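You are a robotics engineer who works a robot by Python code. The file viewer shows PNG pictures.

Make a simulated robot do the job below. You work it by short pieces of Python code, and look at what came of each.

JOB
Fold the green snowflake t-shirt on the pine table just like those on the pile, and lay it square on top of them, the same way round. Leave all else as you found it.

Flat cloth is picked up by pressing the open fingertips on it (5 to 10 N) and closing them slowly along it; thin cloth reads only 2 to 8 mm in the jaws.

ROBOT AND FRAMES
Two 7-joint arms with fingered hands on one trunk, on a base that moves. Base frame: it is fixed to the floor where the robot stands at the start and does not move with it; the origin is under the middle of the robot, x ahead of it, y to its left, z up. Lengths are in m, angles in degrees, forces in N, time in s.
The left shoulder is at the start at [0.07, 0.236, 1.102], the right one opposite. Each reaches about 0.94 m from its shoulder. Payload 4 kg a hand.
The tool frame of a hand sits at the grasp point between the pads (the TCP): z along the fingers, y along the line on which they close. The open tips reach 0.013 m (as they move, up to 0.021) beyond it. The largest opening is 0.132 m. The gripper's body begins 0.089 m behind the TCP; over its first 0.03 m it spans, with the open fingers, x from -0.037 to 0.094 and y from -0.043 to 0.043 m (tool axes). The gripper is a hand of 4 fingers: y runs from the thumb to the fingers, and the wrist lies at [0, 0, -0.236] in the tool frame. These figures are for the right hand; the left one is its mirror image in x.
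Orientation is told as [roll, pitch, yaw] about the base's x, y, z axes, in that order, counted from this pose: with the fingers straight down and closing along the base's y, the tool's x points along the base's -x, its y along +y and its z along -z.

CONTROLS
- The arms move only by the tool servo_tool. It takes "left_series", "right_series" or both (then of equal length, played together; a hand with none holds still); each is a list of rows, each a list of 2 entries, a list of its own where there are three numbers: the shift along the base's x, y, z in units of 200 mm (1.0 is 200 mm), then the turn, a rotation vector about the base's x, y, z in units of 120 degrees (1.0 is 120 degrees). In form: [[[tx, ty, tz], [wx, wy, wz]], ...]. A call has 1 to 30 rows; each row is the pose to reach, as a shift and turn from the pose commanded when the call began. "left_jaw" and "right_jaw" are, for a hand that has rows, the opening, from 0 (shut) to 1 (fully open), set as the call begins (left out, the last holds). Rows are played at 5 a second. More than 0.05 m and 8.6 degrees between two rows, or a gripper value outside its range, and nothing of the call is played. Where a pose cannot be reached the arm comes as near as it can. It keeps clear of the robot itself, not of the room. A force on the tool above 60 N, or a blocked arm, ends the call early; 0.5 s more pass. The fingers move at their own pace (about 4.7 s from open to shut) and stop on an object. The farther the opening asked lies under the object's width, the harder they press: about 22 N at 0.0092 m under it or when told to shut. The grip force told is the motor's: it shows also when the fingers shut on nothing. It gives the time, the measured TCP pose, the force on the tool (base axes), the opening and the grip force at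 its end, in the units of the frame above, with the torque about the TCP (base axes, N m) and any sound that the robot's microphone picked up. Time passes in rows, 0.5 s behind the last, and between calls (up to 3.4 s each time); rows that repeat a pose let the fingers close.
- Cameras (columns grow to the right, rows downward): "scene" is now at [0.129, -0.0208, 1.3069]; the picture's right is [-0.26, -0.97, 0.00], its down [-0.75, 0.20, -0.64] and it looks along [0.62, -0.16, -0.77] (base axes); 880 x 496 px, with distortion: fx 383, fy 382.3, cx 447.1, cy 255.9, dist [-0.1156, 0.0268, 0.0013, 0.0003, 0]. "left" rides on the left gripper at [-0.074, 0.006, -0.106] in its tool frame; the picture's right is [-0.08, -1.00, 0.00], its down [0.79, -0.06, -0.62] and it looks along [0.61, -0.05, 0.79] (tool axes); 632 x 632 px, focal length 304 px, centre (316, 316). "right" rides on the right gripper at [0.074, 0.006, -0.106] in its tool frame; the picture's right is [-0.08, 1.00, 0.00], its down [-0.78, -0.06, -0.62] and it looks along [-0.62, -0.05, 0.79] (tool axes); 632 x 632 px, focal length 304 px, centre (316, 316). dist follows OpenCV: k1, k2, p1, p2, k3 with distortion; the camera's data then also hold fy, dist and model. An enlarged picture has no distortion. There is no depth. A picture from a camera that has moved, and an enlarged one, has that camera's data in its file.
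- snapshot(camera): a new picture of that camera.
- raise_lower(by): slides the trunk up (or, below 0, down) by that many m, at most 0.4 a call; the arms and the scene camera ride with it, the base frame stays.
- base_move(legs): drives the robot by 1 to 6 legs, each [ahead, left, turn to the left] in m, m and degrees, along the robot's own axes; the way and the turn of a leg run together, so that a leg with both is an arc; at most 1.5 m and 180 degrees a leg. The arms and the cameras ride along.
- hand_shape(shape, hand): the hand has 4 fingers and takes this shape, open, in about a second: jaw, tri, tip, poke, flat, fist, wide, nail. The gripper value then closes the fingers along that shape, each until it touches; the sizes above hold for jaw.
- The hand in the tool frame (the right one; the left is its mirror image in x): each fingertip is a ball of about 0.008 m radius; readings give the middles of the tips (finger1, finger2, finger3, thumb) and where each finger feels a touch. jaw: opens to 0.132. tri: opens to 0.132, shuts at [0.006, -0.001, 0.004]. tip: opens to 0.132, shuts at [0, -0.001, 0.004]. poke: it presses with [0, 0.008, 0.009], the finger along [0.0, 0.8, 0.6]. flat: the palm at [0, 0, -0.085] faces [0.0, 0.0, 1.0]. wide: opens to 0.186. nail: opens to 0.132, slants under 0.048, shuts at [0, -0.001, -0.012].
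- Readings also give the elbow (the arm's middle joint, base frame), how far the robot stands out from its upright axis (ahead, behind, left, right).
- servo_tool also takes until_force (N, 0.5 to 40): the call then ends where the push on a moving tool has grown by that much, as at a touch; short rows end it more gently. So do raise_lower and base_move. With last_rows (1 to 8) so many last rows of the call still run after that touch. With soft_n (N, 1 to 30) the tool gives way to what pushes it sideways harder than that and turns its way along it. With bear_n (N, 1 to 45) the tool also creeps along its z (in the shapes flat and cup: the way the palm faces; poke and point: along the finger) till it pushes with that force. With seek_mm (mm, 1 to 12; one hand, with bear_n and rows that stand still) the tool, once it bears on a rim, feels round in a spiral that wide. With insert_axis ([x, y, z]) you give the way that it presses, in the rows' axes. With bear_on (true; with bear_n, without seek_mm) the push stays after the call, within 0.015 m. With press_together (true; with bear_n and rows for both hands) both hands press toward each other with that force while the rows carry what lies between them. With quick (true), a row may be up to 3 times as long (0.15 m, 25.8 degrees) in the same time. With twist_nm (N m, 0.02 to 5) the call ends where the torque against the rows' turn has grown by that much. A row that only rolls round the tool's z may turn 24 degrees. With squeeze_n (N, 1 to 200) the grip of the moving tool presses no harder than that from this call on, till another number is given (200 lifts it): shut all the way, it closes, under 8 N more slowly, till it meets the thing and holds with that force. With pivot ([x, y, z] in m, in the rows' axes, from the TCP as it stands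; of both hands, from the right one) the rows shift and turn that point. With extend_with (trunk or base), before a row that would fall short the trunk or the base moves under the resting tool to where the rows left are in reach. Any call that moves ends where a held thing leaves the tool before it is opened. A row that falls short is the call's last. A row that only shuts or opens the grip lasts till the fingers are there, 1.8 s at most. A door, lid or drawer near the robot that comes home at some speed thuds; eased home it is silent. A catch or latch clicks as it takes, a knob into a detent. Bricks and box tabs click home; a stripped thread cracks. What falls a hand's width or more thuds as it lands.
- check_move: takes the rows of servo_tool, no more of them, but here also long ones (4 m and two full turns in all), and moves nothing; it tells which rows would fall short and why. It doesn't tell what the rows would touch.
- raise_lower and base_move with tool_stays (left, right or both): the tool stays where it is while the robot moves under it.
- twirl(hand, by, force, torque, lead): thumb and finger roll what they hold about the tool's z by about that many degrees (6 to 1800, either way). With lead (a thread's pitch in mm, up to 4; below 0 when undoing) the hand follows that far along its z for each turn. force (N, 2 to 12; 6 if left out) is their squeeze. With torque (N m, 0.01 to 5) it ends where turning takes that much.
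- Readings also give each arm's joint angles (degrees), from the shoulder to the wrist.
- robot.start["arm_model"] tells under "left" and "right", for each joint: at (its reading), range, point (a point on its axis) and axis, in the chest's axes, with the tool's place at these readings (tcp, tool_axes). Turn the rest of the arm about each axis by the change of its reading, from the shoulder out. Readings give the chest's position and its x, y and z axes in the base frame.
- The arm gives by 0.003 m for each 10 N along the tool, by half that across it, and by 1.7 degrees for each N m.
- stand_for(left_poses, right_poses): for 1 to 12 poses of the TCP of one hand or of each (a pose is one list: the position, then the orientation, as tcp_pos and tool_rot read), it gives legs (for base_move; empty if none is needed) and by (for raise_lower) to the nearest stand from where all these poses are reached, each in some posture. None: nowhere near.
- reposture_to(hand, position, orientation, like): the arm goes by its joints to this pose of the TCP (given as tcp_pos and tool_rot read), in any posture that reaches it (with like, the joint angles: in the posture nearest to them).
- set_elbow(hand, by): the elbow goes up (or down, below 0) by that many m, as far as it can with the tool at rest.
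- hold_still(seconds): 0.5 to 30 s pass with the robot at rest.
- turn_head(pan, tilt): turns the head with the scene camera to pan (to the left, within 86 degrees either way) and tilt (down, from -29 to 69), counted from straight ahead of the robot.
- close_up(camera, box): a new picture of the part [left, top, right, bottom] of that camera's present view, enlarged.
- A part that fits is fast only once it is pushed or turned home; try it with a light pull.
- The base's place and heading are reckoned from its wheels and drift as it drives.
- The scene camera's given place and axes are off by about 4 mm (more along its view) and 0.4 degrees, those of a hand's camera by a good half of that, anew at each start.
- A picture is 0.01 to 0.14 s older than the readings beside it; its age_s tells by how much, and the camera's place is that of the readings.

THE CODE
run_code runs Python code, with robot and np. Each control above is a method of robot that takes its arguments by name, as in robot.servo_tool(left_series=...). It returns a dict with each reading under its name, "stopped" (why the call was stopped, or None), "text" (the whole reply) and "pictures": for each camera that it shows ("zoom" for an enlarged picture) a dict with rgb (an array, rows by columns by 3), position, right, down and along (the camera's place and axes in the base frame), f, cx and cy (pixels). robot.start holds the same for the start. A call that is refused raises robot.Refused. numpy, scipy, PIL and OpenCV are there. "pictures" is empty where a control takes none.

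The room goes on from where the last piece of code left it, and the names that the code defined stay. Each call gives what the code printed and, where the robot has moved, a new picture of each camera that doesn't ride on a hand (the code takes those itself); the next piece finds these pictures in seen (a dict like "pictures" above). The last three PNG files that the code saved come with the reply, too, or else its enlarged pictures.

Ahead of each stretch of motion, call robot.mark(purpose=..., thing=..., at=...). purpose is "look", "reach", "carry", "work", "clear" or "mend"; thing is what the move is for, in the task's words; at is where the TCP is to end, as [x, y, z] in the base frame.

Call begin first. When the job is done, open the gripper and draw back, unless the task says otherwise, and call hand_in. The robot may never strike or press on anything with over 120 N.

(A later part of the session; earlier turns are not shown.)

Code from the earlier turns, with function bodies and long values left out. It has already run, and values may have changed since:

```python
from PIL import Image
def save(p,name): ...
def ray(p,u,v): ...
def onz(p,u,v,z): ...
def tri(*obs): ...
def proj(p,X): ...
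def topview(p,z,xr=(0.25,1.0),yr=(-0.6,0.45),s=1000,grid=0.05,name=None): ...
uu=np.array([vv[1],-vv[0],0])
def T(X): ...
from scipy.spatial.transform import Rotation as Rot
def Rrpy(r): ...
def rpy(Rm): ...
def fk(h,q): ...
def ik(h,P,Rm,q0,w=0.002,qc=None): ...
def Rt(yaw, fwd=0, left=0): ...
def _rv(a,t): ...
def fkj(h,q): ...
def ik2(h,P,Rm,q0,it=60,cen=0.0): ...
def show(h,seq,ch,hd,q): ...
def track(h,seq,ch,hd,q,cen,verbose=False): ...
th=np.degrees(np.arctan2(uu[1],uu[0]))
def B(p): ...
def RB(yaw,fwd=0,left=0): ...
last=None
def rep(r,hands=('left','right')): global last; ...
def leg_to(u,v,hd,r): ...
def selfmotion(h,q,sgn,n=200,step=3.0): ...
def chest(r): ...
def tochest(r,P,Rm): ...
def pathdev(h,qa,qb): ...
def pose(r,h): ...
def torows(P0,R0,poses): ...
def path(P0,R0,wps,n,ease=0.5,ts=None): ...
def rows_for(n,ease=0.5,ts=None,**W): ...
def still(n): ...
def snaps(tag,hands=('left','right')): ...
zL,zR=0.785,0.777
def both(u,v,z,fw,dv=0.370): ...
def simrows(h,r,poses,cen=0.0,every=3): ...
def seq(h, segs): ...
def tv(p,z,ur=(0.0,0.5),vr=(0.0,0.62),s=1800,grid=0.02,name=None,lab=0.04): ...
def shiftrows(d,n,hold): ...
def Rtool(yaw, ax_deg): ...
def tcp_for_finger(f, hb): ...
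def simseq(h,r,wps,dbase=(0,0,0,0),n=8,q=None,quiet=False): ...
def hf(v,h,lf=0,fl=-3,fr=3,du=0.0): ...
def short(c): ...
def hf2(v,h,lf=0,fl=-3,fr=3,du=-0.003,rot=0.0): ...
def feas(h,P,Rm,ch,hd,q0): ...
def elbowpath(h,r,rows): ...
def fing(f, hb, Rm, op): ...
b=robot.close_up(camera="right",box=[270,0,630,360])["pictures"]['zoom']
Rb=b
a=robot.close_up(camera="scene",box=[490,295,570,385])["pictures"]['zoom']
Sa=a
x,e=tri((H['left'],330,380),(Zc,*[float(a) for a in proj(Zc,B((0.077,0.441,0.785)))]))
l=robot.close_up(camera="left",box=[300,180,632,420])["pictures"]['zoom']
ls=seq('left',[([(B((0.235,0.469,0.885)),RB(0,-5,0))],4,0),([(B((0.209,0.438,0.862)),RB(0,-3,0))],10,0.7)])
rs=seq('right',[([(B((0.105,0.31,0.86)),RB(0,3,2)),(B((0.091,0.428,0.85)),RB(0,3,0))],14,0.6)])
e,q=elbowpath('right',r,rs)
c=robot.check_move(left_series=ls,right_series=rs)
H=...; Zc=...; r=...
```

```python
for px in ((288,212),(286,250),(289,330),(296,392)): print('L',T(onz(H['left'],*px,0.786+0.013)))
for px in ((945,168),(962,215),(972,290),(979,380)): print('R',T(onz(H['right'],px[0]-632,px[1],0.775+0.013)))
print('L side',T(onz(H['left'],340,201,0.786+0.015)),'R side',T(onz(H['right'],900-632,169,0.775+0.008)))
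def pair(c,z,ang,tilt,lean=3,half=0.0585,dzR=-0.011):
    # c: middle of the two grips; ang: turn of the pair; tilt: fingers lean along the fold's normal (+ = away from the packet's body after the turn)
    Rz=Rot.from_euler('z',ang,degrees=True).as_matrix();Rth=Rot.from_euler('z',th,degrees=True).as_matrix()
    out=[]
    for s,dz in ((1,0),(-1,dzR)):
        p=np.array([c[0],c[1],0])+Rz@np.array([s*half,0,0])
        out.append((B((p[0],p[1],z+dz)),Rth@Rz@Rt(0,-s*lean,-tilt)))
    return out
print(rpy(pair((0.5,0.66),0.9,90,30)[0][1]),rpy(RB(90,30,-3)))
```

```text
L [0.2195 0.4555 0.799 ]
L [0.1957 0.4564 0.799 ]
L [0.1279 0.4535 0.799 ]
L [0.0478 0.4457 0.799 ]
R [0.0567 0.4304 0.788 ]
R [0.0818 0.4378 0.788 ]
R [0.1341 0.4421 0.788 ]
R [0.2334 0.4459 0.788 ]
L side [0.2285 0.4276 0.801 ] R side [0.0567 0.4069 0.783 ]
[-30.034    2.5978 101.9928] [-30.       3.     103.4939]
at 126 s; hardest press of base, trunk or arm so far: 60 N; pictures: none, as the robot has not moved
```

```python
W1=[pair((0.145,0.43),0.80,0,0),pair((0.15,0.43),0.88,0,0),pair((0.18,0.46),0.97,22,5),pair((0.21,0.50),1.04,50,20),pair((0.23,0.52),1.075,75,35)]
ql=simseq('left',r,[w[0] for w in W1]);qr=simseq('right',r,[w[1] for w in W1])
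W2=[pair((0.34,0.655),1.065,90,35),pair((0.45,0.655),0.97,90,32),pair((0.572,0.655),0.85,90,28)]
for db in ((0.05,0,0,15),(0.05,0,-0.08,15),(0.04,0.01,-0.08,12)):
    print(db);simseq('left',r,[w[0] for w in W2],db,q=ql);simseq('right',r,[w[1] for w in W2],db,q=qr)
```

```text
left [0.203 0.43  0.8  ] [  78   -3 -121   76  -58   -1  -95] 0.0 elbow [0.18 0.66 1.27] wrist [0.22 0.43 1.04]
   left [0.208 0.43  0.88 ] [  86    0 -116   85  -64    2  -90] 0.0 elbow [0.2  0.68 1.32] wrist [0.22 0.43 1.12]
   left [0.234 0.482 0.97 ] [  93   17 -107  101  -68    1  -70] 0.0 elbow [0.2  0.78 1.36] wrist [0.24 0.51 1.21]
   left [0.248 0.545 1.04 ] [  97   38 -101  123  -65  -13  -43] 0.0 elbow [0.16 0.9  1.38] wrist [0.19 0.61 1.26]
   left [0.245 0.577 1.075] [ 100   38 -103  139  -75  -35   -3] 0.0 elbow [0.16 0.9  1.4 ] wrist [0.12 0.62 1.27]
   right [0.087 0.43  0.789] [ -7  12 -45 111  20 -96 -69] 0.0 elbow [-0.21  0.22  1.01] wrist [0.07 0.43 1.03]
   right [0.092 0.43  0.869] [  -2   14  -47  122   19 -109  -65] 0.0 elbow [-0.18  0.21  1.01] wrist [0.08 0.43 1.11]
   right [0.126 0.438 0.959] [   5    4  -41  126    2 -115  -78] 0.06 elbow [-0.13  0.26  1.01] wrist [0.11 0.45 1.2 ]
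   right [0.172 0.455 1.029] [  21    4  -51  126   -1 -115  -95] 0.094 elbow [-0.04  0.26  1.03] wrist [0.1  0.5  1.26]
   right [0.215 0.463 1.064] [  27   12  -57  129   -3 -115 -111] 0.086 elbow [-0.02  0.21  1.05] wrist [0.08 0.49 1.26]
(0.05, 0, 0, 15)
   left [0.34  0.714 1.065] [  97   40 -102  123  -65  -32  -23] 0.0 elbow [0.08 1.   1.38] wrist [0.2  0.73 1.26]
   left [0.45  0.714 0.97 ] [  87   30 -106   92  -49  -26  -45] 0.0 elbow [0.13 0.95 1.33] wrist [0.33 0.73 1.17]
   left [0.572 0.714 0.85 ] [  73   -1 -112   26  -38    2  -65] 0.0 elbow [0.17 0.78 1.24] wrist [0.46 0.73 1.06]
   right [0.34  0.596 1.054] [  29    9  -49  117   -2 -109 -120] 0.0 elbow [0.11 0.29 1.06] wrist [0.2  0.58 1.25]
   right [0.45  0.596 0.959] [  29    5  -40   92   -3  -88 -128] 0.0 elbow [0.11 0.31 1.06] wrist [0.32 0.58 1.16]
   right [0.572 0.596 0.839] [  45   -6  -33   39   -6  -58 -134] 0.0 elbow [0.17 0.39 1.13] wrist [0.46 0.58 1.05]
(0.05, 0, -0.08, 15)
   left [0.34  0.714 1.065] [106  40 -97 125 -73 -21 -18] 0.0 elbow [0.08 1.   1.35] wrist [0.2  0.73 1.26]
   left [0.45  0.714 0.97 ] [  95   31 -102   97  -58  -21  -39] 0.0 elbow [0.12 0.96 1.29] wrist [0.33 0.73 1.17]
   left [0.572 0.714 0.85 ] [  82    8 -108   45  -45   -4  -60] 0.0 elbow [0.18 0.83 1.22] wrist [0.46 0.73 1.06]
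   right [0.34  0.596 1.054] [  35    3  -44  120    0 -115 -127] 0.028 elbow [0.14 0.33 1.  ] wrist [0.2  0.58 1.25]
   right [0.45  0.596 0.959] [  33    2  -36   98    0  -99 -135] 0.011 elbow [0.13 0.33 0.99] wrist [0.32 0.58 1.16]
   right [0.572 0.596 0.839] [  43   -5  -27   56   -3  -72 -141] 0.0 elbow [0.17 0.38 1.04] wrist [0.46 0.58 1.05]
(0.04, 0.01, -0.08, 12)
   left [0.34  0.714 1.065] [106  42 -98 125 -74 -21 -16] 0.0 elbow [0.08 1.   1.35] wrist [0.2  0.73 1.26]
   left [0.45  0.714 0.97 ] [  95   33 -103   97  -59  -22  -37] 0.0 elbow [0.13 0.96 1.29] wrist [0.33 0.73 1.17]
   left [0.572 0.714 0.85 ] [  82   10 -108   46  -45   -4  -58] 0.0 elbow [0.18 0.83 1.22] wrist [0.46 0.73 1.06]
   right [0.34  0.596 1.054] [  35    1  -44  117   -1 -115 -129] 0.015 elbow [0.12 0.34 1.  ] wrist [0.2  0.58 1.25]
   right [0.45  0.596 0.959] [  34   -1  -36   94   -1  -97 -137] 0.0 elbow [0.11 0.34 1.  ] wrist [0.32 0.58 1.16]
   right [0.572 0.596 0.839] [  46   -8  -28   48   -3  -68 -142] 0.0 elbow [0.16 0.39 1.06] wrist [0.46 0.58 1.05]
at 126 s; hardest press of base, trunk or arm so far: 60 N; pictures: none, as the robot has not moved
```

```python
def pair(c,h,ang,tilt,leanL=3,leanR=3,half=0.060):
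    Rz=Rot.from_euler('z',ang,degrees=True).as_matrix();Rth=Rot.from_euler('z',th,degrees=True).as_matrix()
    out=[]
    for s,z0,ln,off in ((1,0.799,leanL,np.array([-0.003,0.005])),(-1,0.788,leanR,np.array([0.003,-0.005]))):
        p=np.array([c[0],c[1],0])+Rz@np.array([s*half,0,0]);p[:2]+=off
        out.append((B((p[0],p[1],z0+h)),Rth@Rz@Rt(0,-s*ln,-tilt)))
    return out
W1=[pair((0.143,0.433),0.0,0,0),pair((0.145,0.433),0.08,0,0),pair((0.17,0.44),0.17,3,-10,0,13),pair((0.235,0.46),0.24,22,-6,-6,24),pair((0.285,0.48),0.275,50,16,-6,23),pair((0.305,0.50),0.285,75,38,0,12)]
ql=simseq('left',r,[w[0] for w in W1]);qr=simseq('right',r,[w[1] for w in W1])
W2=[pair((0.34,0.655),0.27,90,37),pair((0.45,0.655),0.17,90,32),pair((0.572,0.655),0.055,90,28)]
db=(0.05,0,0,15);simseq('left',r,[w[0] for w in W2],db,q=ql);simseq('right',r,[w[1] for w in W2],db,q=qr)
rw=rows_for(30,ease=0,left=[w[0] for w in W1],right=[w[1] for w in W1]);print(short(robot.check_move(**rw)))
```

```text
left [0.2   0.438 0.799] [  78   -2 -121   78  -58   -2  -94] 0.0 elbow [0.18 0.67 1.27] wrist [0.21 0.44 1.03]
   left [0.202 0.438 0.879] [  86    2 -116   88  -64    0  -89] 0.0 elbow [0.2  0.69 1.32] wrist [0.21 0.44 1.11]
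   left [0.227 0.448 0.969] [  96   -4 -112   85  -78    9  -84] 0.0 elbow [0.19 0.66 1.38] wrist [0.23 0.41 1.2 ]
   left [0.288 0.487 1.039] [ 103    5 -108   87  -81   10  -73] 0.0 elbow [0.19 0.71 1.42] wrist [0.27 0.46 1.27]
   left [0.321 0.531 1.074] [ 103   26 -102  107  -74   -7  -44] 0.0 elbow [0.18 0.83 1.42] wrist [0.26 0.55 1.3 ]
   left [0.318 0.563 1.084] [ 101   35 -104  126  -71  -35  -12] 0.0 elbow [0.16 0.89 1.4 ] wrist [0.18 0.6  1.27]
   right [0.086 0.428 0.788] [ -7  13 -44 111  20 -95 -69] 0.0 elbow [-0.21  0.22  1.01] wrist [0.07 0.43 1.02]
   right [0.088 0.428 0.868] [  -2   14  -47  122   19 -109  -65] 0.0 elbow [-0.18  0.2   1.01] wrist [0.08 0.43 1.1 ]
   right [0.113 0.432 0.958] [  -4   12  -40  136   22 -110  -75] 0.0 elbow [-0.19  0.22  1.01] wrist [0.06 0.39 1.18]
   right [0.182 0.433 1.028] [   4    4  -33  135   21 -113 -100] 0.0 elbow [-0.14  0.26  1.01] wrist [0.1  0.38 1.24]
   right [0.249 0.429 1.063] [  14    2  -32  128   12 -112 -125] 0.0 elbow [-0.07  0.26  1.02] wrist [0.14 0.4  1.27]
   right [0.292 0.437 1.073] [  21   11  -40  126    0 -101 -131] 0.0 elbow [-0.05  0.21  1.04] wrist [0.14 0.43 1.26]
   left [0.337 0.72  1.069] [  98   42 -104  125  -63  -34  -23] 0.0 elbow [0.08 1.01 1.38] wrist [0.2  0.73 1.26]
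   left [0.447 0.72  0.969] [  88   30 -107   93  -48  -26  -44] 0.0 elbow [0.12 0.95 1.33] wrist [0.32 0.73 1.17]
   left [0.569 0.72  0.854] [  74    2 -112   31  -38    1  -64] 0.0 elbow [0.17 0.79 1.25] wrist [0.46 0.73 1.06]
   right [0.343 0.59  1.058] [  30   11  -50  119   -2 -108 -119] 0.0 elbow [0.12 0.28 1.06] wrist [0.2  0.58 1.25]
   right [0.453 0.59  0.958] [  29    5  -39   92   -3  -88 -130] 0.0 elbow [0.11 0.31 1.06] wrist [0.33 0.58 1.16]
   right [0.575 0.59  0.843] [  45   -5  -31   41   -5  -59 -135] 0.0 elbow [0.17 0.38 1.13] wrist [0.46 0.58 1.05]
['every row is in reach']
at 126 s; hardest press of base, trunk or arm so far: 60 N; pictures: scene
```

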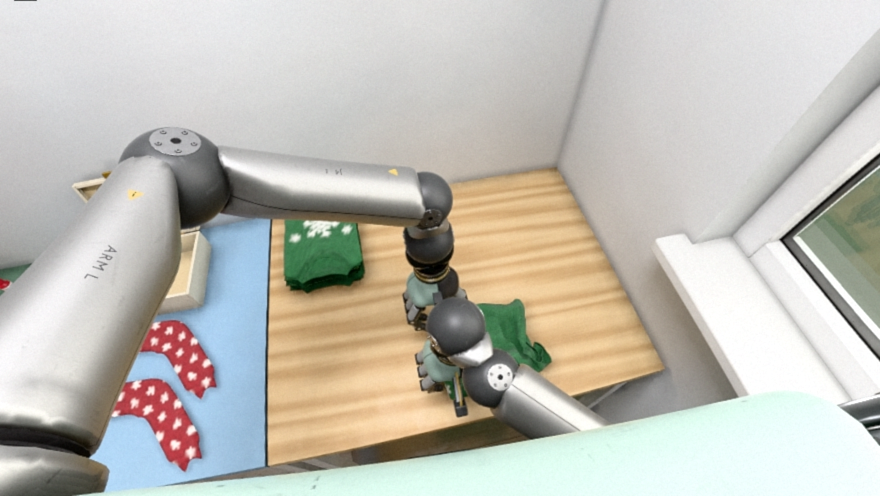

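```python
rw=rows_for(8,ease=0.8,left=[(B((0.200,0.4440,0.835)),RB(3,-3)),(B((0.200,0.4440,0.807)),RB(3,-3))],right=[(B((0.086,0.4270,0.824)),RB(3,3)),(B((0.086,0.4270,0.797)),RB(3,3))])
c=robot.check_move(**rw);print(short(c));print(elbowpath('right',r,rw['right_series'])[0][:,1].min())
if c['text'].startswith('every row'):
    robot.mark(purpose="reach",thing="folded green t-shirt, pinch the fold edge",at=B((0.086,0.427,0.79)).tolist())
    r=robot.servo_tool(**rw,left_jaw=0.21,right_jaw=0.21);rep(r)
    if r['stopped'] is None:
        r=robot.servo_tool(left_series=still(6),right_series=still(6),bear_n=5);rep(r)
    H=snaps('h25')
```

```text
['every row is in reach']
0.203712928008954
t 128.1 stopped None base [0.1538, 0.0033, 8.4] chest z 1.3525
  left T [0.1997 0.4446 0.8071] rot [0.1, 2.7, 16.5] F [0.1, 0.4, 1.4] w 0.0288 g 0.0 
     q [79.0, 0.3, -120.2, 80.9, -58.6, -3.7, -90.5] elbow [0.1874 0.6831 1.2711]
  right T [0.0854 0.4267 0.7974] rot [-0.1, -2.8, 16.4] F [-0.1, 0.1, 1.3] w 0.0275 g 0.1 
     q [-7.2, 13.0, -44.3, 113.1, 18.8, -96.9, -70.6] elbow [-0.2124  0.2124  1.0091]
t 129.6 stopped None base [0.1538, 0.0033, 8.4] chest z 1.3525
  left T [0.1996 0.4437 0.8046] rot [-0.1, 2.7, 16.5] F [0.0, 0.5, 4.0] w 0.0278 g 0.2 
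     q [78.8, 0.3, -120.3, 80.5, -58.3, -3.7, -90.7] elbow [0.1864 0.6832 1.27  ]
  right T [0.0857 0.4264 0.7955] rot [-0.1, -2.9, 16.4] F [-0.2, 0.4, 4.1] w 0.0269 g 0.1 
     q [-7.2, 12.9, -44.3, 112.7, 18.7, -96.6, -70.6] elbow [-0.2124  0.2124  1.0091]
at 130 s; hardest press of base, trunk or arm so far: 60 N; pictures: scene, h25.png
```

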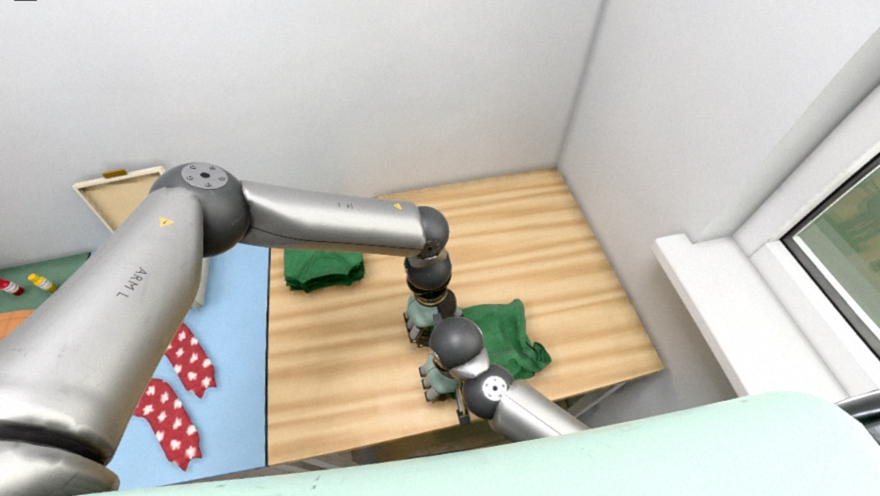

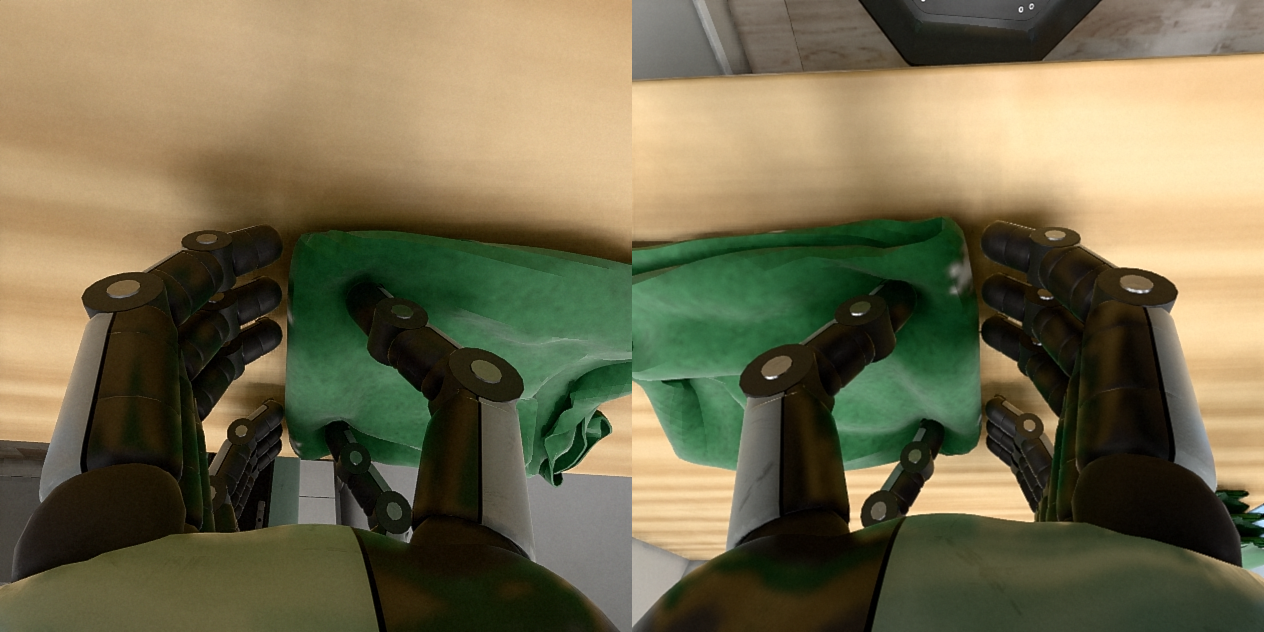

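```python
def rock(h,deg,n,hold=0):
    P0,R0=pose(last,h);piv=P0+R0@np.array(last[h+'_fingertips'][3]);out=[]
    ax=Rot.from_euler('z',th+3,degrees=True).apply([1,0,0])
    for i in range(n+hold):
        Rr=Rot.from_rotvec(ax*deg*min(1,(i+1)/n),degrees=True).as_matrix()
        out.append((piv+Rr@(P0-piv),Rr@R0))
    return torows(P0,R0,out)
ls,rs=rock('left',-6.5,3),rock('right',-6.5,3)
print(elbowpath('right',r,rs)[0][:,1], short(robot.check_move(left_series=ls,right_series=rs)))
r=robot.servo_tool(left_series=ls,right_series=rs,bear_n=5);rep(r)
if r['stopped'] is None:
    r=robot.servo_tool(left_series=still(8),right_series=still(8),bear_n=5,left_jaw=0,right_jaw=0);rep(r)
    print(r['left_fingertips'],r['right_fingertips'])
H=snaps('h26')
a=robot.close_up(camera="left",box=[220,180,480,440])["pictures"]['zoom']
b=robot.close_up(camera="right",box=[150,180,410,440])["pictures"]['zoom']
Image.fromarray(np.hstack([a['rgb'],b['rgb']])).save('h26z.png')
```

```text
[0.2042 0.1974 0.1926] ['every row is in reach']
t 130.7 stopped None base [0.1538, 0.0033, 8.4] chest z 1.3524
  left T [0.1996 0.445  0.8016] rot [-6.4, 2.8, 16.4] F [-0.3, 1.0, 3.8] w 0.028 g 0.1 
     q [78.1, 6.1, -119.8, 85.4, -51.8, -6.5, -93.3] elbow [0.19   0.7184 1.2659]
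  right T [0.0861 0.4271 0.7925] rot [-7.1, -2.9, 16.8] F [0.0, 1.0, 2.8] w 0.0283 g 0.0 
     q [1.0, 16.6, -55.0, 110.0, 17.7, -100.5, -59.6] elbow [-0.1704  0.1911  1.0131]
t 134.2 stopped None base [0.1538, 0.0033, 8.4] chest z 1.3524
  left T [0.1989 0.4439 0.8017] rot [-6.5, 2.8, 16.4] F [-0.3, 0.4, 5.0] w 0.0021 g 21.9 
     q [78.0, 6.1, -119.8, 85.3, -51.8, -6.5, -93.3] elbow [0.1896 0.7174 1.2651]
  right T [0.0864 0.4274 0.792 ] rot [-6.9, -3.0, 16.8] F [0.7, 1.8, 4.6] w 0.0035 g 21.5 
     q [0.8, 16.5, -54.8, 109.9, 17.7, -100.2, -59.8] elbow [-0.1701  0.1919  1.0129]
[[-0.0227, -0.0038, 0.0042], [-0.0003, 0.0044, 0.0058], [0.0233, -0.0003, 0.0029], [0.0005, -0.015, 0.0026]] [[0.0232, -0.0013, 0.0029], [0.0002, 0.0051, 0.0058], [-0.0225, -0.0015, 0.0039], [-0.0001, -0.0159, 0.0018]]
at 134 s; hardest press of base, trunk or arm so far: 60 N; pictures: scene, h26.png, h26z.png
```

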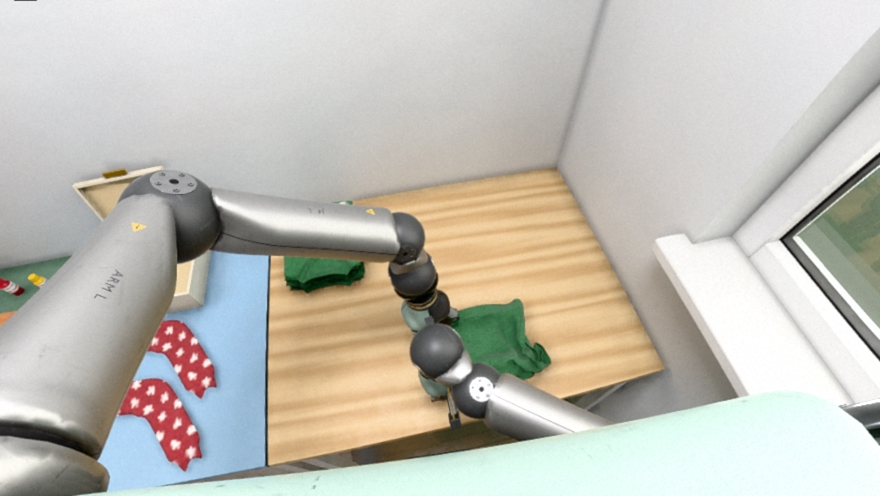

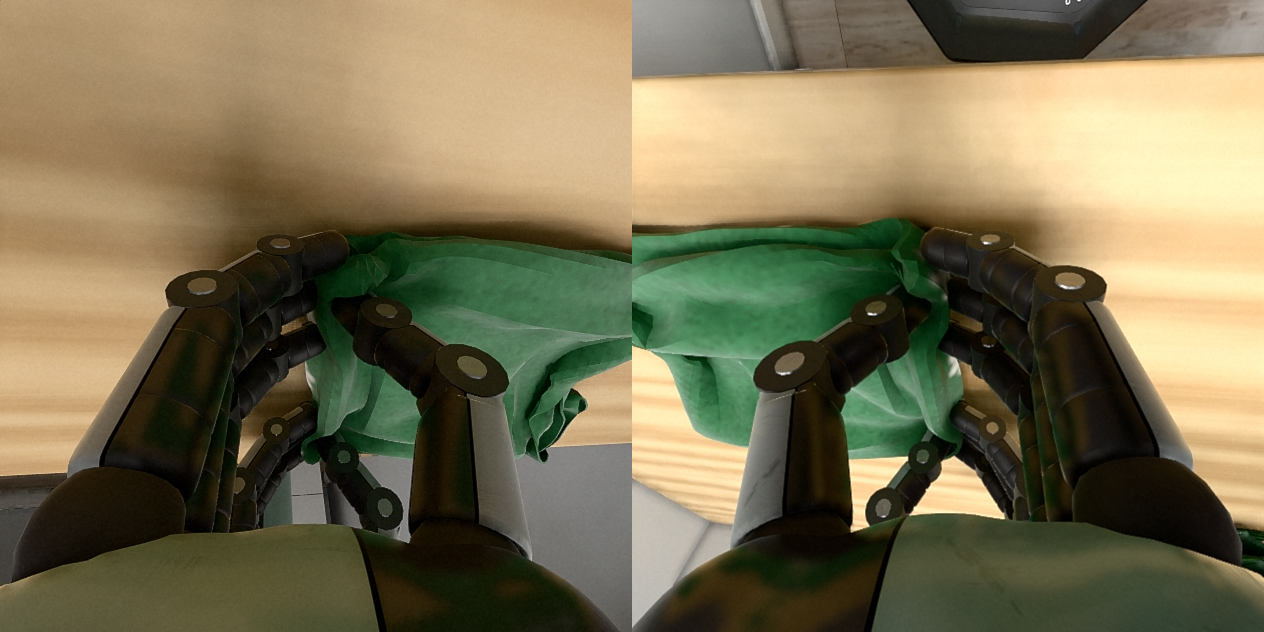

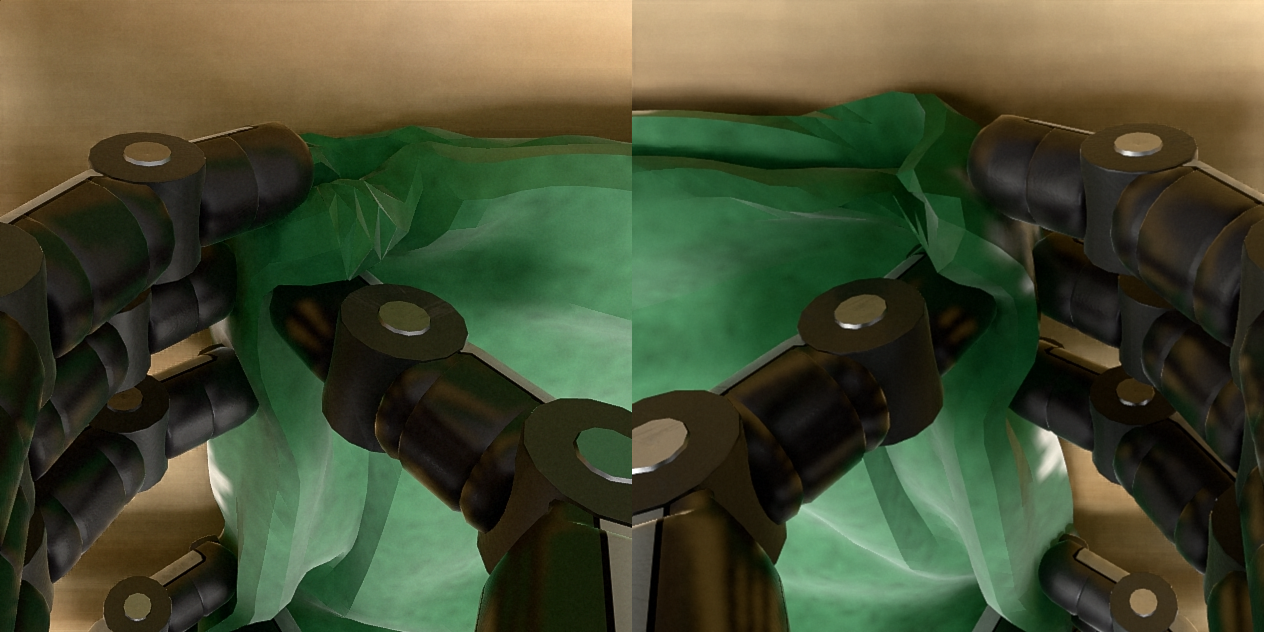

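```python
hf_=0.0593
W1=[pair((0.143,0.4357),0.03,3,3,3,3,hf_),pair((0.147,0.437),0.09,3,-2,3,4,hf_),pair((0.17,0.444),0.17,4,-10,0,13,hf_)]
rw=rows_for(14,ease=0.7,left=[w[0] for w in W1],right=[w[1] for w in W1])
c=robot.check_move(**rw);print(short(c));e=elbowpath('right',r,rw['right_series'])[0][:,1];print(e.min())
if c['text'].startswith('every row') and e.min()>0.16:
    robot.mark(purpose="carry",thing="folded green t-shirt onto the pile",at=pair((0.57,0.655),0.055,90,28)[1][0].tolist())
    r=robot.servo_tool(**rw);rep(r)
    H=snaps('h27')
    Zc=robot.close_up(camera="scene",box=[350,220,610,420])["pictures"]['zoom'];save(Zc,'zc.png')
```

```text
['every row is in reach']
0.19271944150996678
t 137.4 stopped None base [0.1538, 0.0033, 8.4] chest z 1.3526
  left T [0.2267 0.4536 0.9669] rot [10.0, 0.0, 17.3] F [-1.3, -0.8, 0.2] w 0.0019 g 22.0 
     q [100.8, -4.5, -118.2, 88.8, -71.2, 13.1, -80.0] elbow [0.1874 0.6531 1.4029]
  right T [0.1142 0.4339 0.9565] rot [10.4, -12.6, 15.2] F [1.8, 0.7, -1.2] w 0.0029 g 21.9 
     q [-4.7, 11.3, -39.6, 135.5, 21.3, -109.4, -75.5] elbow [-0.1951  0.2195  1.008 ]
at 138 s; hardest press of base, trunk or arm so far: 60 N; pictures: scene, h27.png, zc.png
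```

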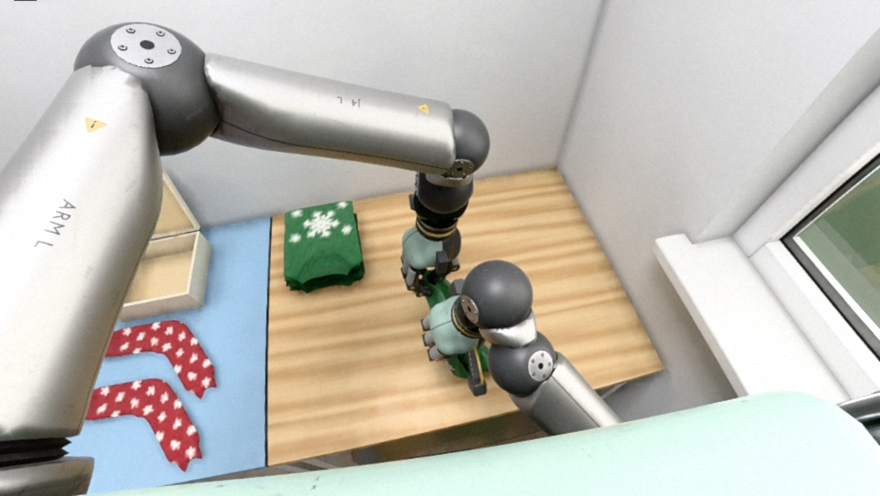

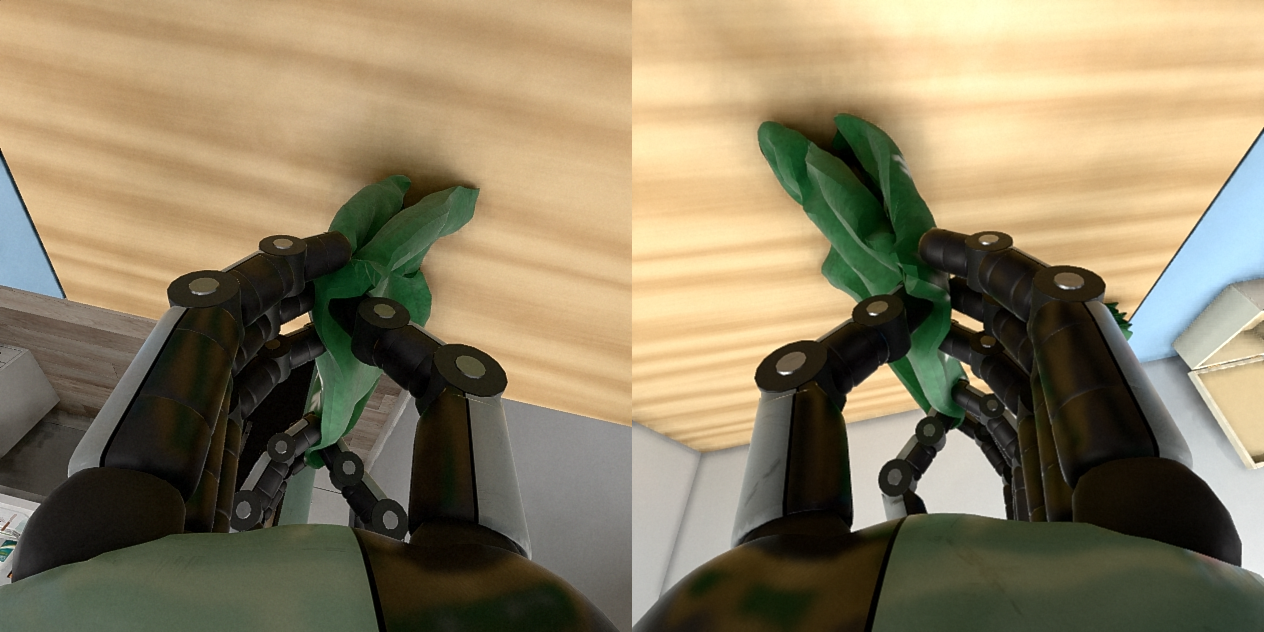

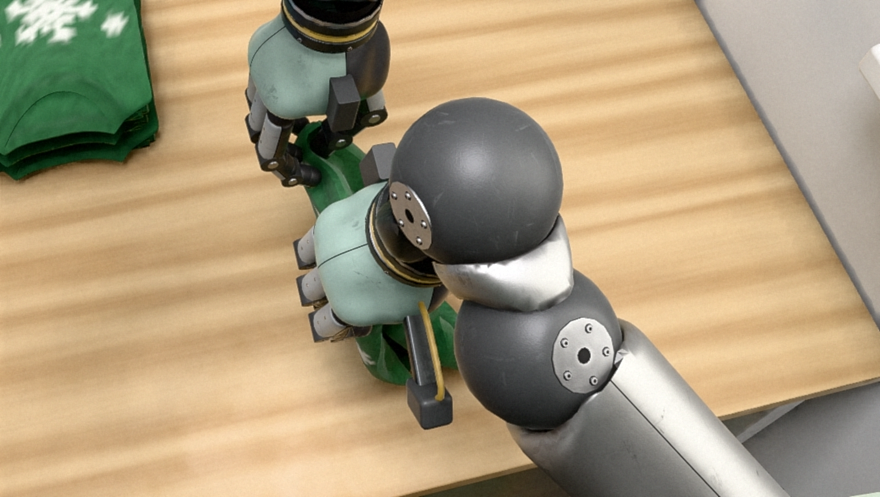

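```python
hf_=0.0585
W1=[pair((0.215,0.455),0.24,16,-7,-5,22,hf_),pair((0.28,0.48),0.277,48,14,-6,23,hf_),pair((0.30,0.50),0.29,75,38,0,11,hf_)]
rw=rows_for(22,ease=0.6,left=[w[0] for w in W1],right=[w[1] for w in W1])
c=robot.check_move(**rw);print(short(c));e=elbowpath('right',r,rw['right_series'])[0][:,1];print(e.min())
if c['text'].startswith('every row') and e.min()>0.16:
    r=robot.servo_tool(**rw);rep(r)
    H=snaps('h28')
    Zc=robot.close_up(camera="scene",box=[250,130,560,360])["pictures"]['zoom'];save(Zc,'zc.png')
```

```text
['right hand would fall short: row 9, 10, 11 (row 9: joint 6 at its end (1 is at the shoulder); short by 0.005 m and 2.0 degrees; the last pose is in reach with the trunk m']
0.21417966996738916
at 138 s; hardest press of base, trunk or arm so far: 60 N; pictures: scene
```

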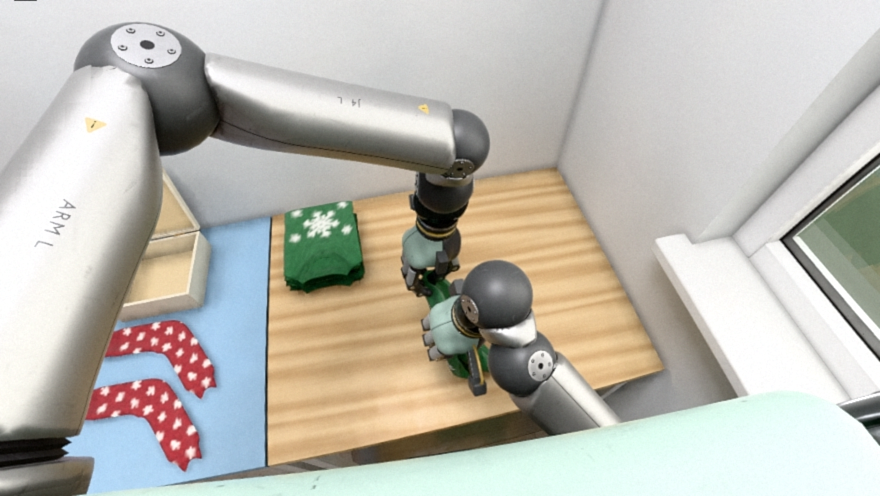

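```python
W1=[pair((0.222,0.455),0.235,15,-9,-6,25,hf_),pair((0.285,0.48),0.27,48,15,-7,27,hf_),pair((0.30,0.50),0.29,75,38,0,11,hf_)]
rw=rows_for(22,ease=0.6,left=[w[0] for w in W1],right=[w[1] for w in W1])
c=robot.check_move(**rw);print(short(c));e=elbowpath('right',r,rw['right_series'])[0][:,1];print(e.min())
if c['text'].startswith('every row') and e.min()>0.16:
    r=robot.servo_tool(**rw);rep(r)
    H=snaps('h28')
    Zc=robot.close_up(camera="scene",box=[250,130,560,360])["pictures"]['zoom'];save(Zc,'zc.png')
```

```text
['every row is in reach']
0.20933201341341837
t 142.3 stopped None base [0.1538, 0.0033, 8.4] chest z 1.3519
  left T [0.3125 0.5618 1.0895] rot [-37.8, 0.3, 88.4] F [0.0, -2.8, 0.0] w 0.0018 g 22.1 
     q [109.6, 33.0, -112.6, 128.4, -65.5, -31.9, -8.4] elbow [0.1589 0.8762 1.4437]
  right T [0.2873 0.4405 1.0779] rot [-38.3, -8.8, 95.4] F [-0.8, 3.1, -1.5] w 0.0022 g 21.9 
     q [21.4, 10.3, -41.1, 126.8, -2.0, -103.6, -128.2] elbow [-0.0425  0.2127  1.0389]
at 143 s; hardest press of base, trunk or arm so far: 60 N; pictures: scene, h28.png, zc.png
```

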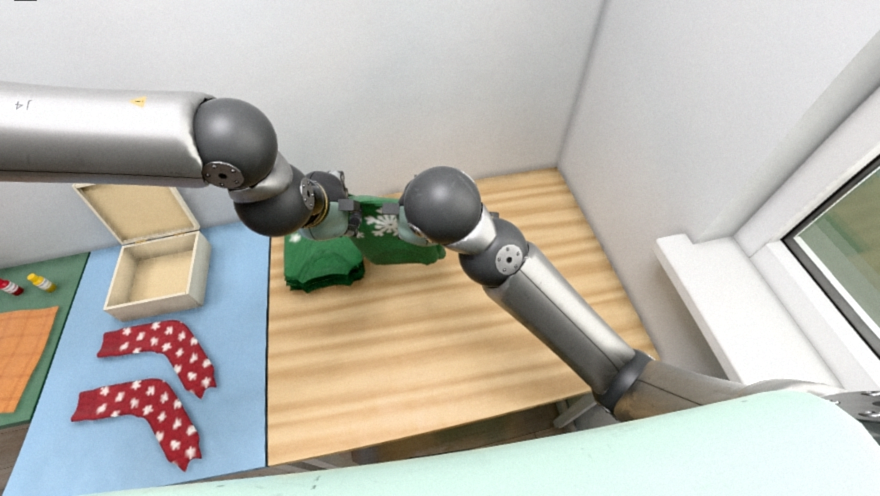

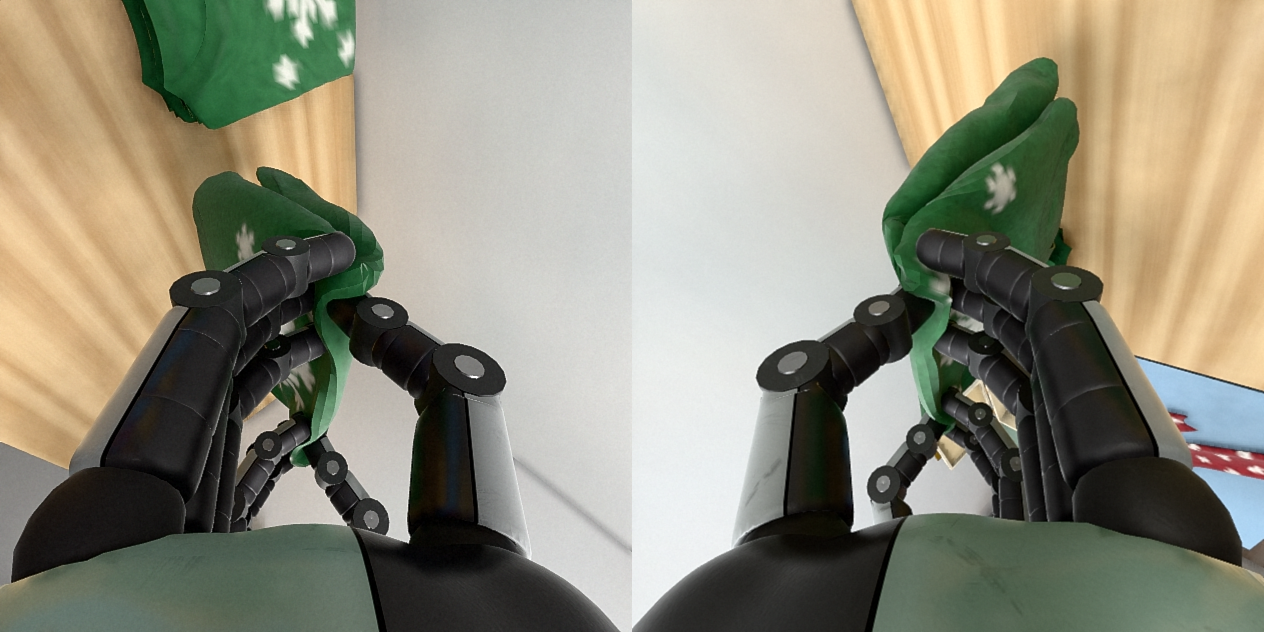

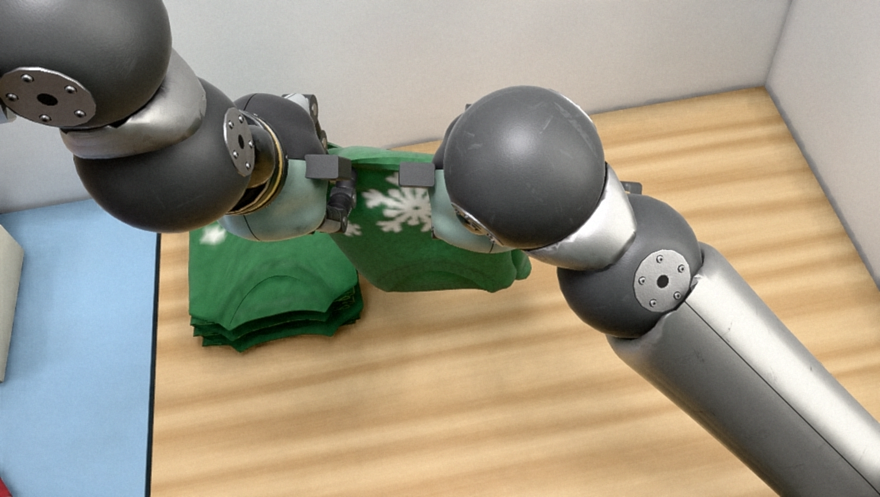

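```python
leg=leg_to(-0.187,0.503,10,r);print(leg)
robot.mark(purpose="carry",thing="folded green t-shirt onto the pile",at=pair((0.57,0.655),0.055,90,28)[1][0].tolist())
r=robot.base_move(legs=[leg]);rep(r)
H=snaps('h29');H29=H
Zc=robot.close_up(camera="scene",box=[260,150,520,340])["pictures"]['zoom'];save(Zc,'zc.png');Z29=Zc
```

```text
[0.04696947669824437, -0.00371554582532544, 15.093851620136038]
t 144.9 stopped None base [0.1932, 0.0131, 24.1] chest z 1.3516
  left T [0.3264 0.7054 1.0893] rot [-37.8, 0.2, 103.7] F [0.9, -2.5, 0.2] w 0.0018 g 22.2 
     q [109.6, 33.0, -112.6, 128.4, -65.5, -31.9, -8.5] elbow [0.0944 0.9676 1.4443]
  right T [0.3349 0.5815 1.0777] rot [-38.5, -8.8, 110.8] F [-1.4, 2.9, -1.4] w 0.0022 g 21.9 
     q [21.5, 10.5, -41.2, 126.8, -2.1, -103.3, -127.9] elbow [0.0755 0.2726 1.0402]
at 146 s; hardest press of base, trunk or arm so far: 60 N; pictures: scene, h29.png, zc.png
```

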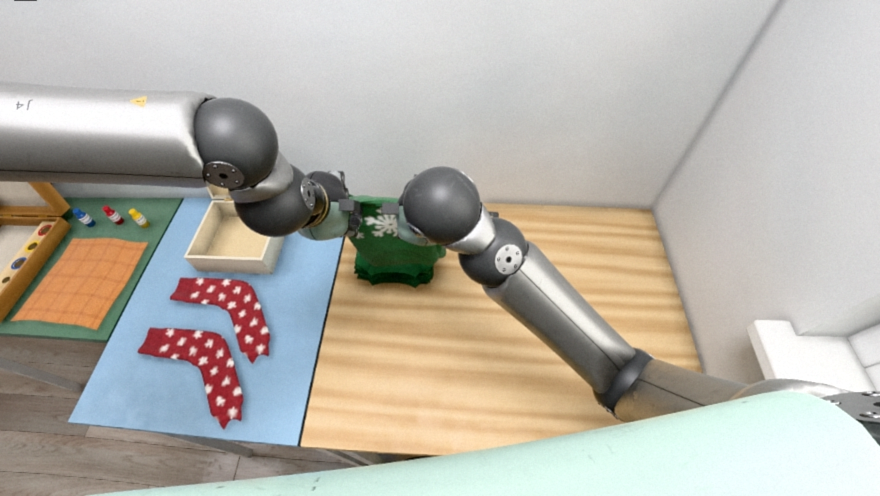

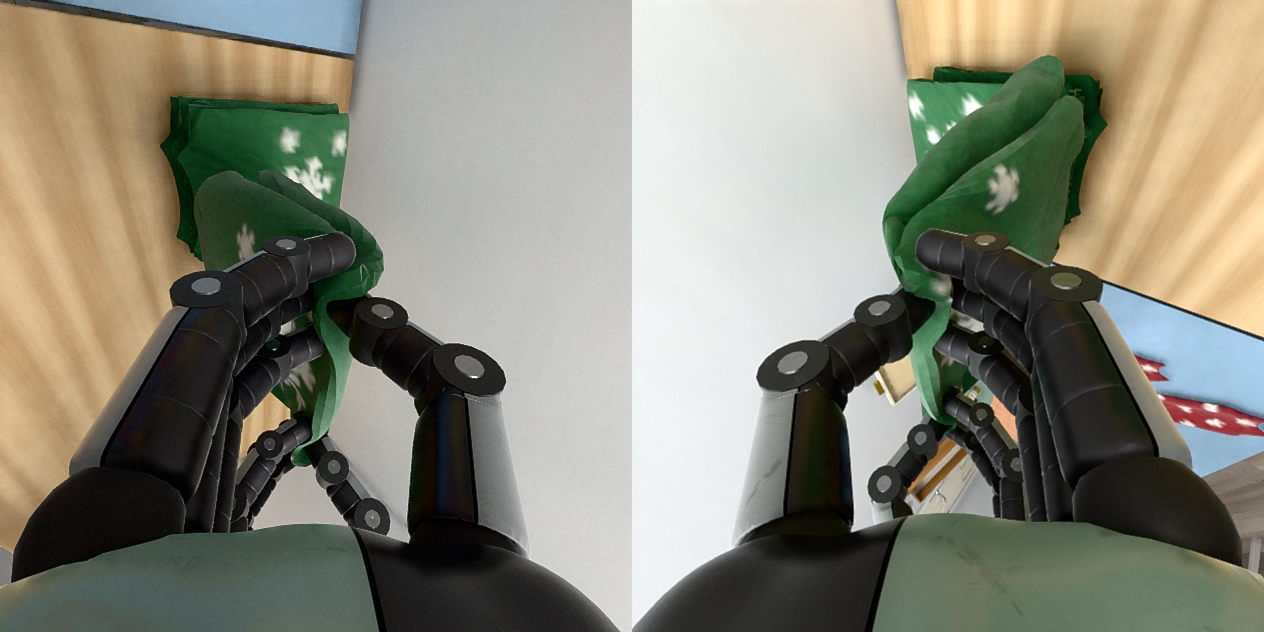

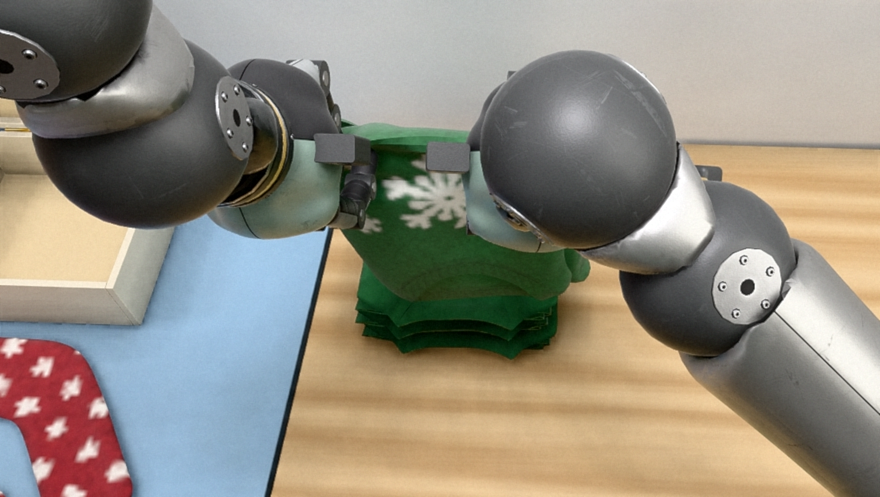

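```python
La=robot.close_up(camera="left",box=[150,60,390,300])["pictures"]['zoom']
Ra=robot.close_up(camera="right",box=[255,40,495,280])["pictures"]['zoom']
Image.fromarray(np.hstack([La['rgb'],Ra['rgb']])).save('h29z.png')
Sb=robot.close_up(camera="scene",box=[335,215,465,300])["pictures"]['zoom'];save(Sb,'sb.png')
S6=seen['scene']
print('table',[T(onz(S6,a,b,0.785))[:2] for a,b in ((302,444),(653,209),(500,455),(520,207))])
```

```text
table [array([0.0124, 0.7952]), array([ 0.6276, -0.0097]), array([0.0145, 0.4274]), array([0.6123, 0.3579])]
at 147 s; hardest press of base, trunk or arm so far: 60 N; pictures: h29z.png, sb.png
```

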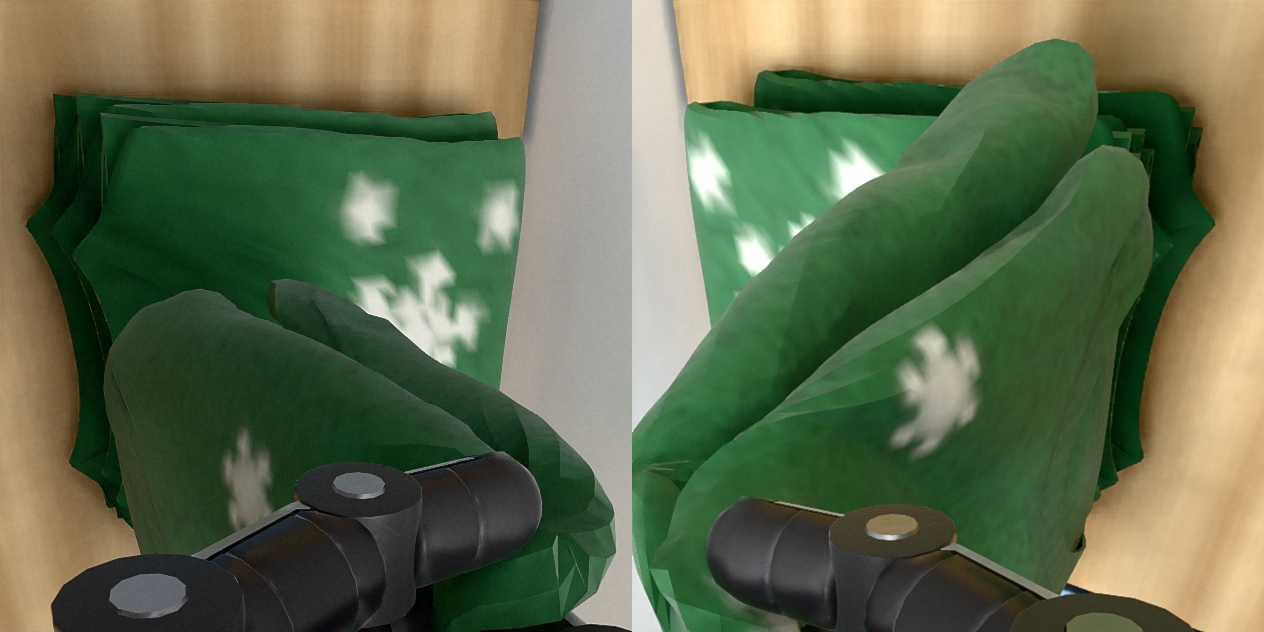

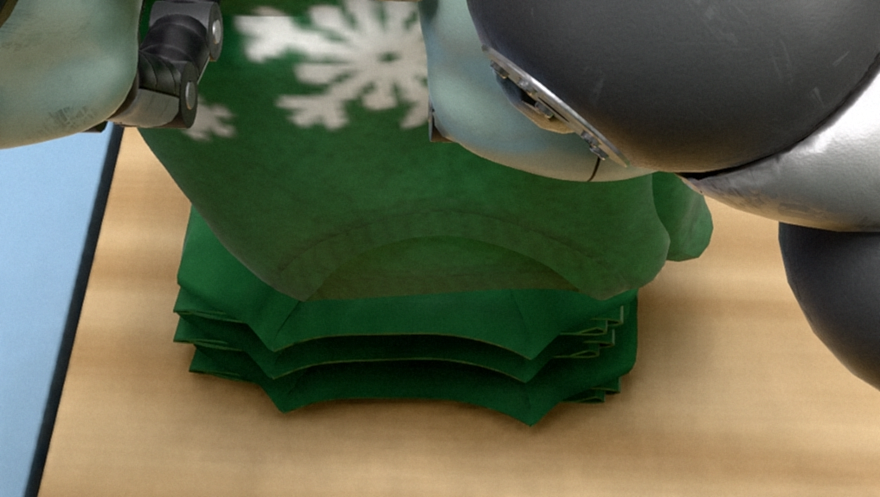

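```python
for n,o in dict(topL=[(La,72,252),(Sb,272,350)],topR=[(Ra,1172-632,250),(Sb,531,358)],botL=[(La,27,225),(Sb,283,412)],botL2=[(Ra,1143-632,461),(Sb,283,412)],botR=[(La,70,463),(Sb,529,426)],botR2=[(Ra,1215-632,224),(Sb,529,426)],botLLR=[(La,27,225),(Ra,1143-632,461)],botRLR=[(La,70,463),(Ra,1215-632,224)],shL=[(La,133,127),(Sb,178,282)]).items():
    x,e=tri(*o);print(n,T(x),e)
for z in (0.82,0.83):
    print(z,'L: tip',T(onz(La,72,252,z))[:2],'sh',T(onz(La,133,127,z))[:2],'far',T(onz(La,524,140,z))[:2],T(onz(La,501,385,z))[:2],'flake',T(onz(La,370,208,z))[:2])
    z-=0.01
    print(z,'R: tip',T(onz(Ra,540,250,z))[:2],'sh',T(onz(Ra,485,118,z))[:2],'far',T(onz(Ra,55,104,z))[:2],T(onz(Ra,78,325,z))[:2])
    z+=0.01
    print(z,'S: tips',T(onz(Sb,272,350,z))[:2],T(onz(Sb,531,358,z))[:2],'sh',T(onz(Sb,178,282,z))[:2],T(onz(Sb,637,292,z))[:2])
print('table far edge L',T(onz(La,535,30,0.786)),T(onz(La,526,130,0.786)),'R',T(onz(Ra,44,10,0.775)),T(onz(Ra,52,90,0.775)))
def onu(p,a,b,u0):
    o,d=ray(p,a,b);t=(u0-T(o)[0])/(d@uu);return T(o+t*d)
for u0 in (0.335,0.35,0.365):
    print(u0,'tips',onu(Sb,303,300,u0),onu(Sb,615,299,u0),'flake',onu(Sb,388,57,u0),'shR',onu(Sb,668,245,u0),'hem',onu(Sb,712,240,u0+0.02))
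```

```text
topL [0.3562 0.7079 0.8326] [0.0016, 0.0016]
topR [0.3676 0.6087 0.8128] [0.0037, 0.0037]
botL [0.3526 0.7098 0.7916] [0.0015, 0.0015]
botL2 [0.3655 0.714  0.769 ] [0.001, 0.001]
botR [0.3492 0.6124 0.7942] [0.0015, 0.0015]
botR2 [0.3663 0.6137 0.763 ] [0.0023, 0.0023]
botLLR [0.359  0.7079 0.7767] [0.0038, 0.0038]
botRLR [0.3565 0.6061 0.7787] [0.0046, 0.0046]
shL [0.3831 0.7474 0.8363] [0.0011, 0.0011]
0.82 L: tip [0.3584 0.7062] sh [0.3882 0.7465] far [0.5858 0.7459] [0.5917 0.6237] flake [0.4944 0.7181]
0.8099999999999999 R: tip [0.366  0.6064] sh [0.3957 0.5693] far [0.5995 0.5788] [0.6054 0.68  ]
0.82 S: tips [0.3652 0.7105] [0.3662 0.6107] sh [0.3944 0.7521] [0.398  0.5721]
0.83 L: tip [0.3555 0.7083] sh [0.3844 0.7474] far [0.5763 0.7468] [0.5821 0.6282] flake [0.4876 0.7198]
0.82 R: tip [0.3633 0.6029] sh [0.3921 0.5669] far [0.5898 0.5761] [0.5956 0.6743]
0.83 S: tips [0.3593 0.7079] [0.3603 0.6095] sh [0.3881 0.749 ] [0.3917 0.5714]
table far edge L [0.6159 0.7896 0.786 ] [0.6183 0.7473 0.786 ] R [0.6319 0.5518 0.775 ] [0.634  0.5825 0.775 ]
0.335 tips [0.335  0.6806 0.906 ] [0.335  0.5728 0.9144] flake [0.335  0.6345 1.0423] shR [0.335  0.5542 0.9488] hem [0.355  0.5407 0.9228]
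0.35 tips [0.35   0.6866 0.8818] [0.35   0.5747 0.8906] flake [0.35   0.6388 1.0233] shR [0.35   0.5554 0.9262] hem [0.37   0.5414 0.9004]
0.365 tips [0.365  0.6926 0.8576] [0.365  0.5767 0.8667] flake [0.365  0.6431 1.0042] shR [0.365  0.5567 0.9037] hem [0.385  0.5421 0.878 ]
at 147 s; hardest press of base, trunk or arm so far: 60 N; pictures: none, as the robot has not moved
```

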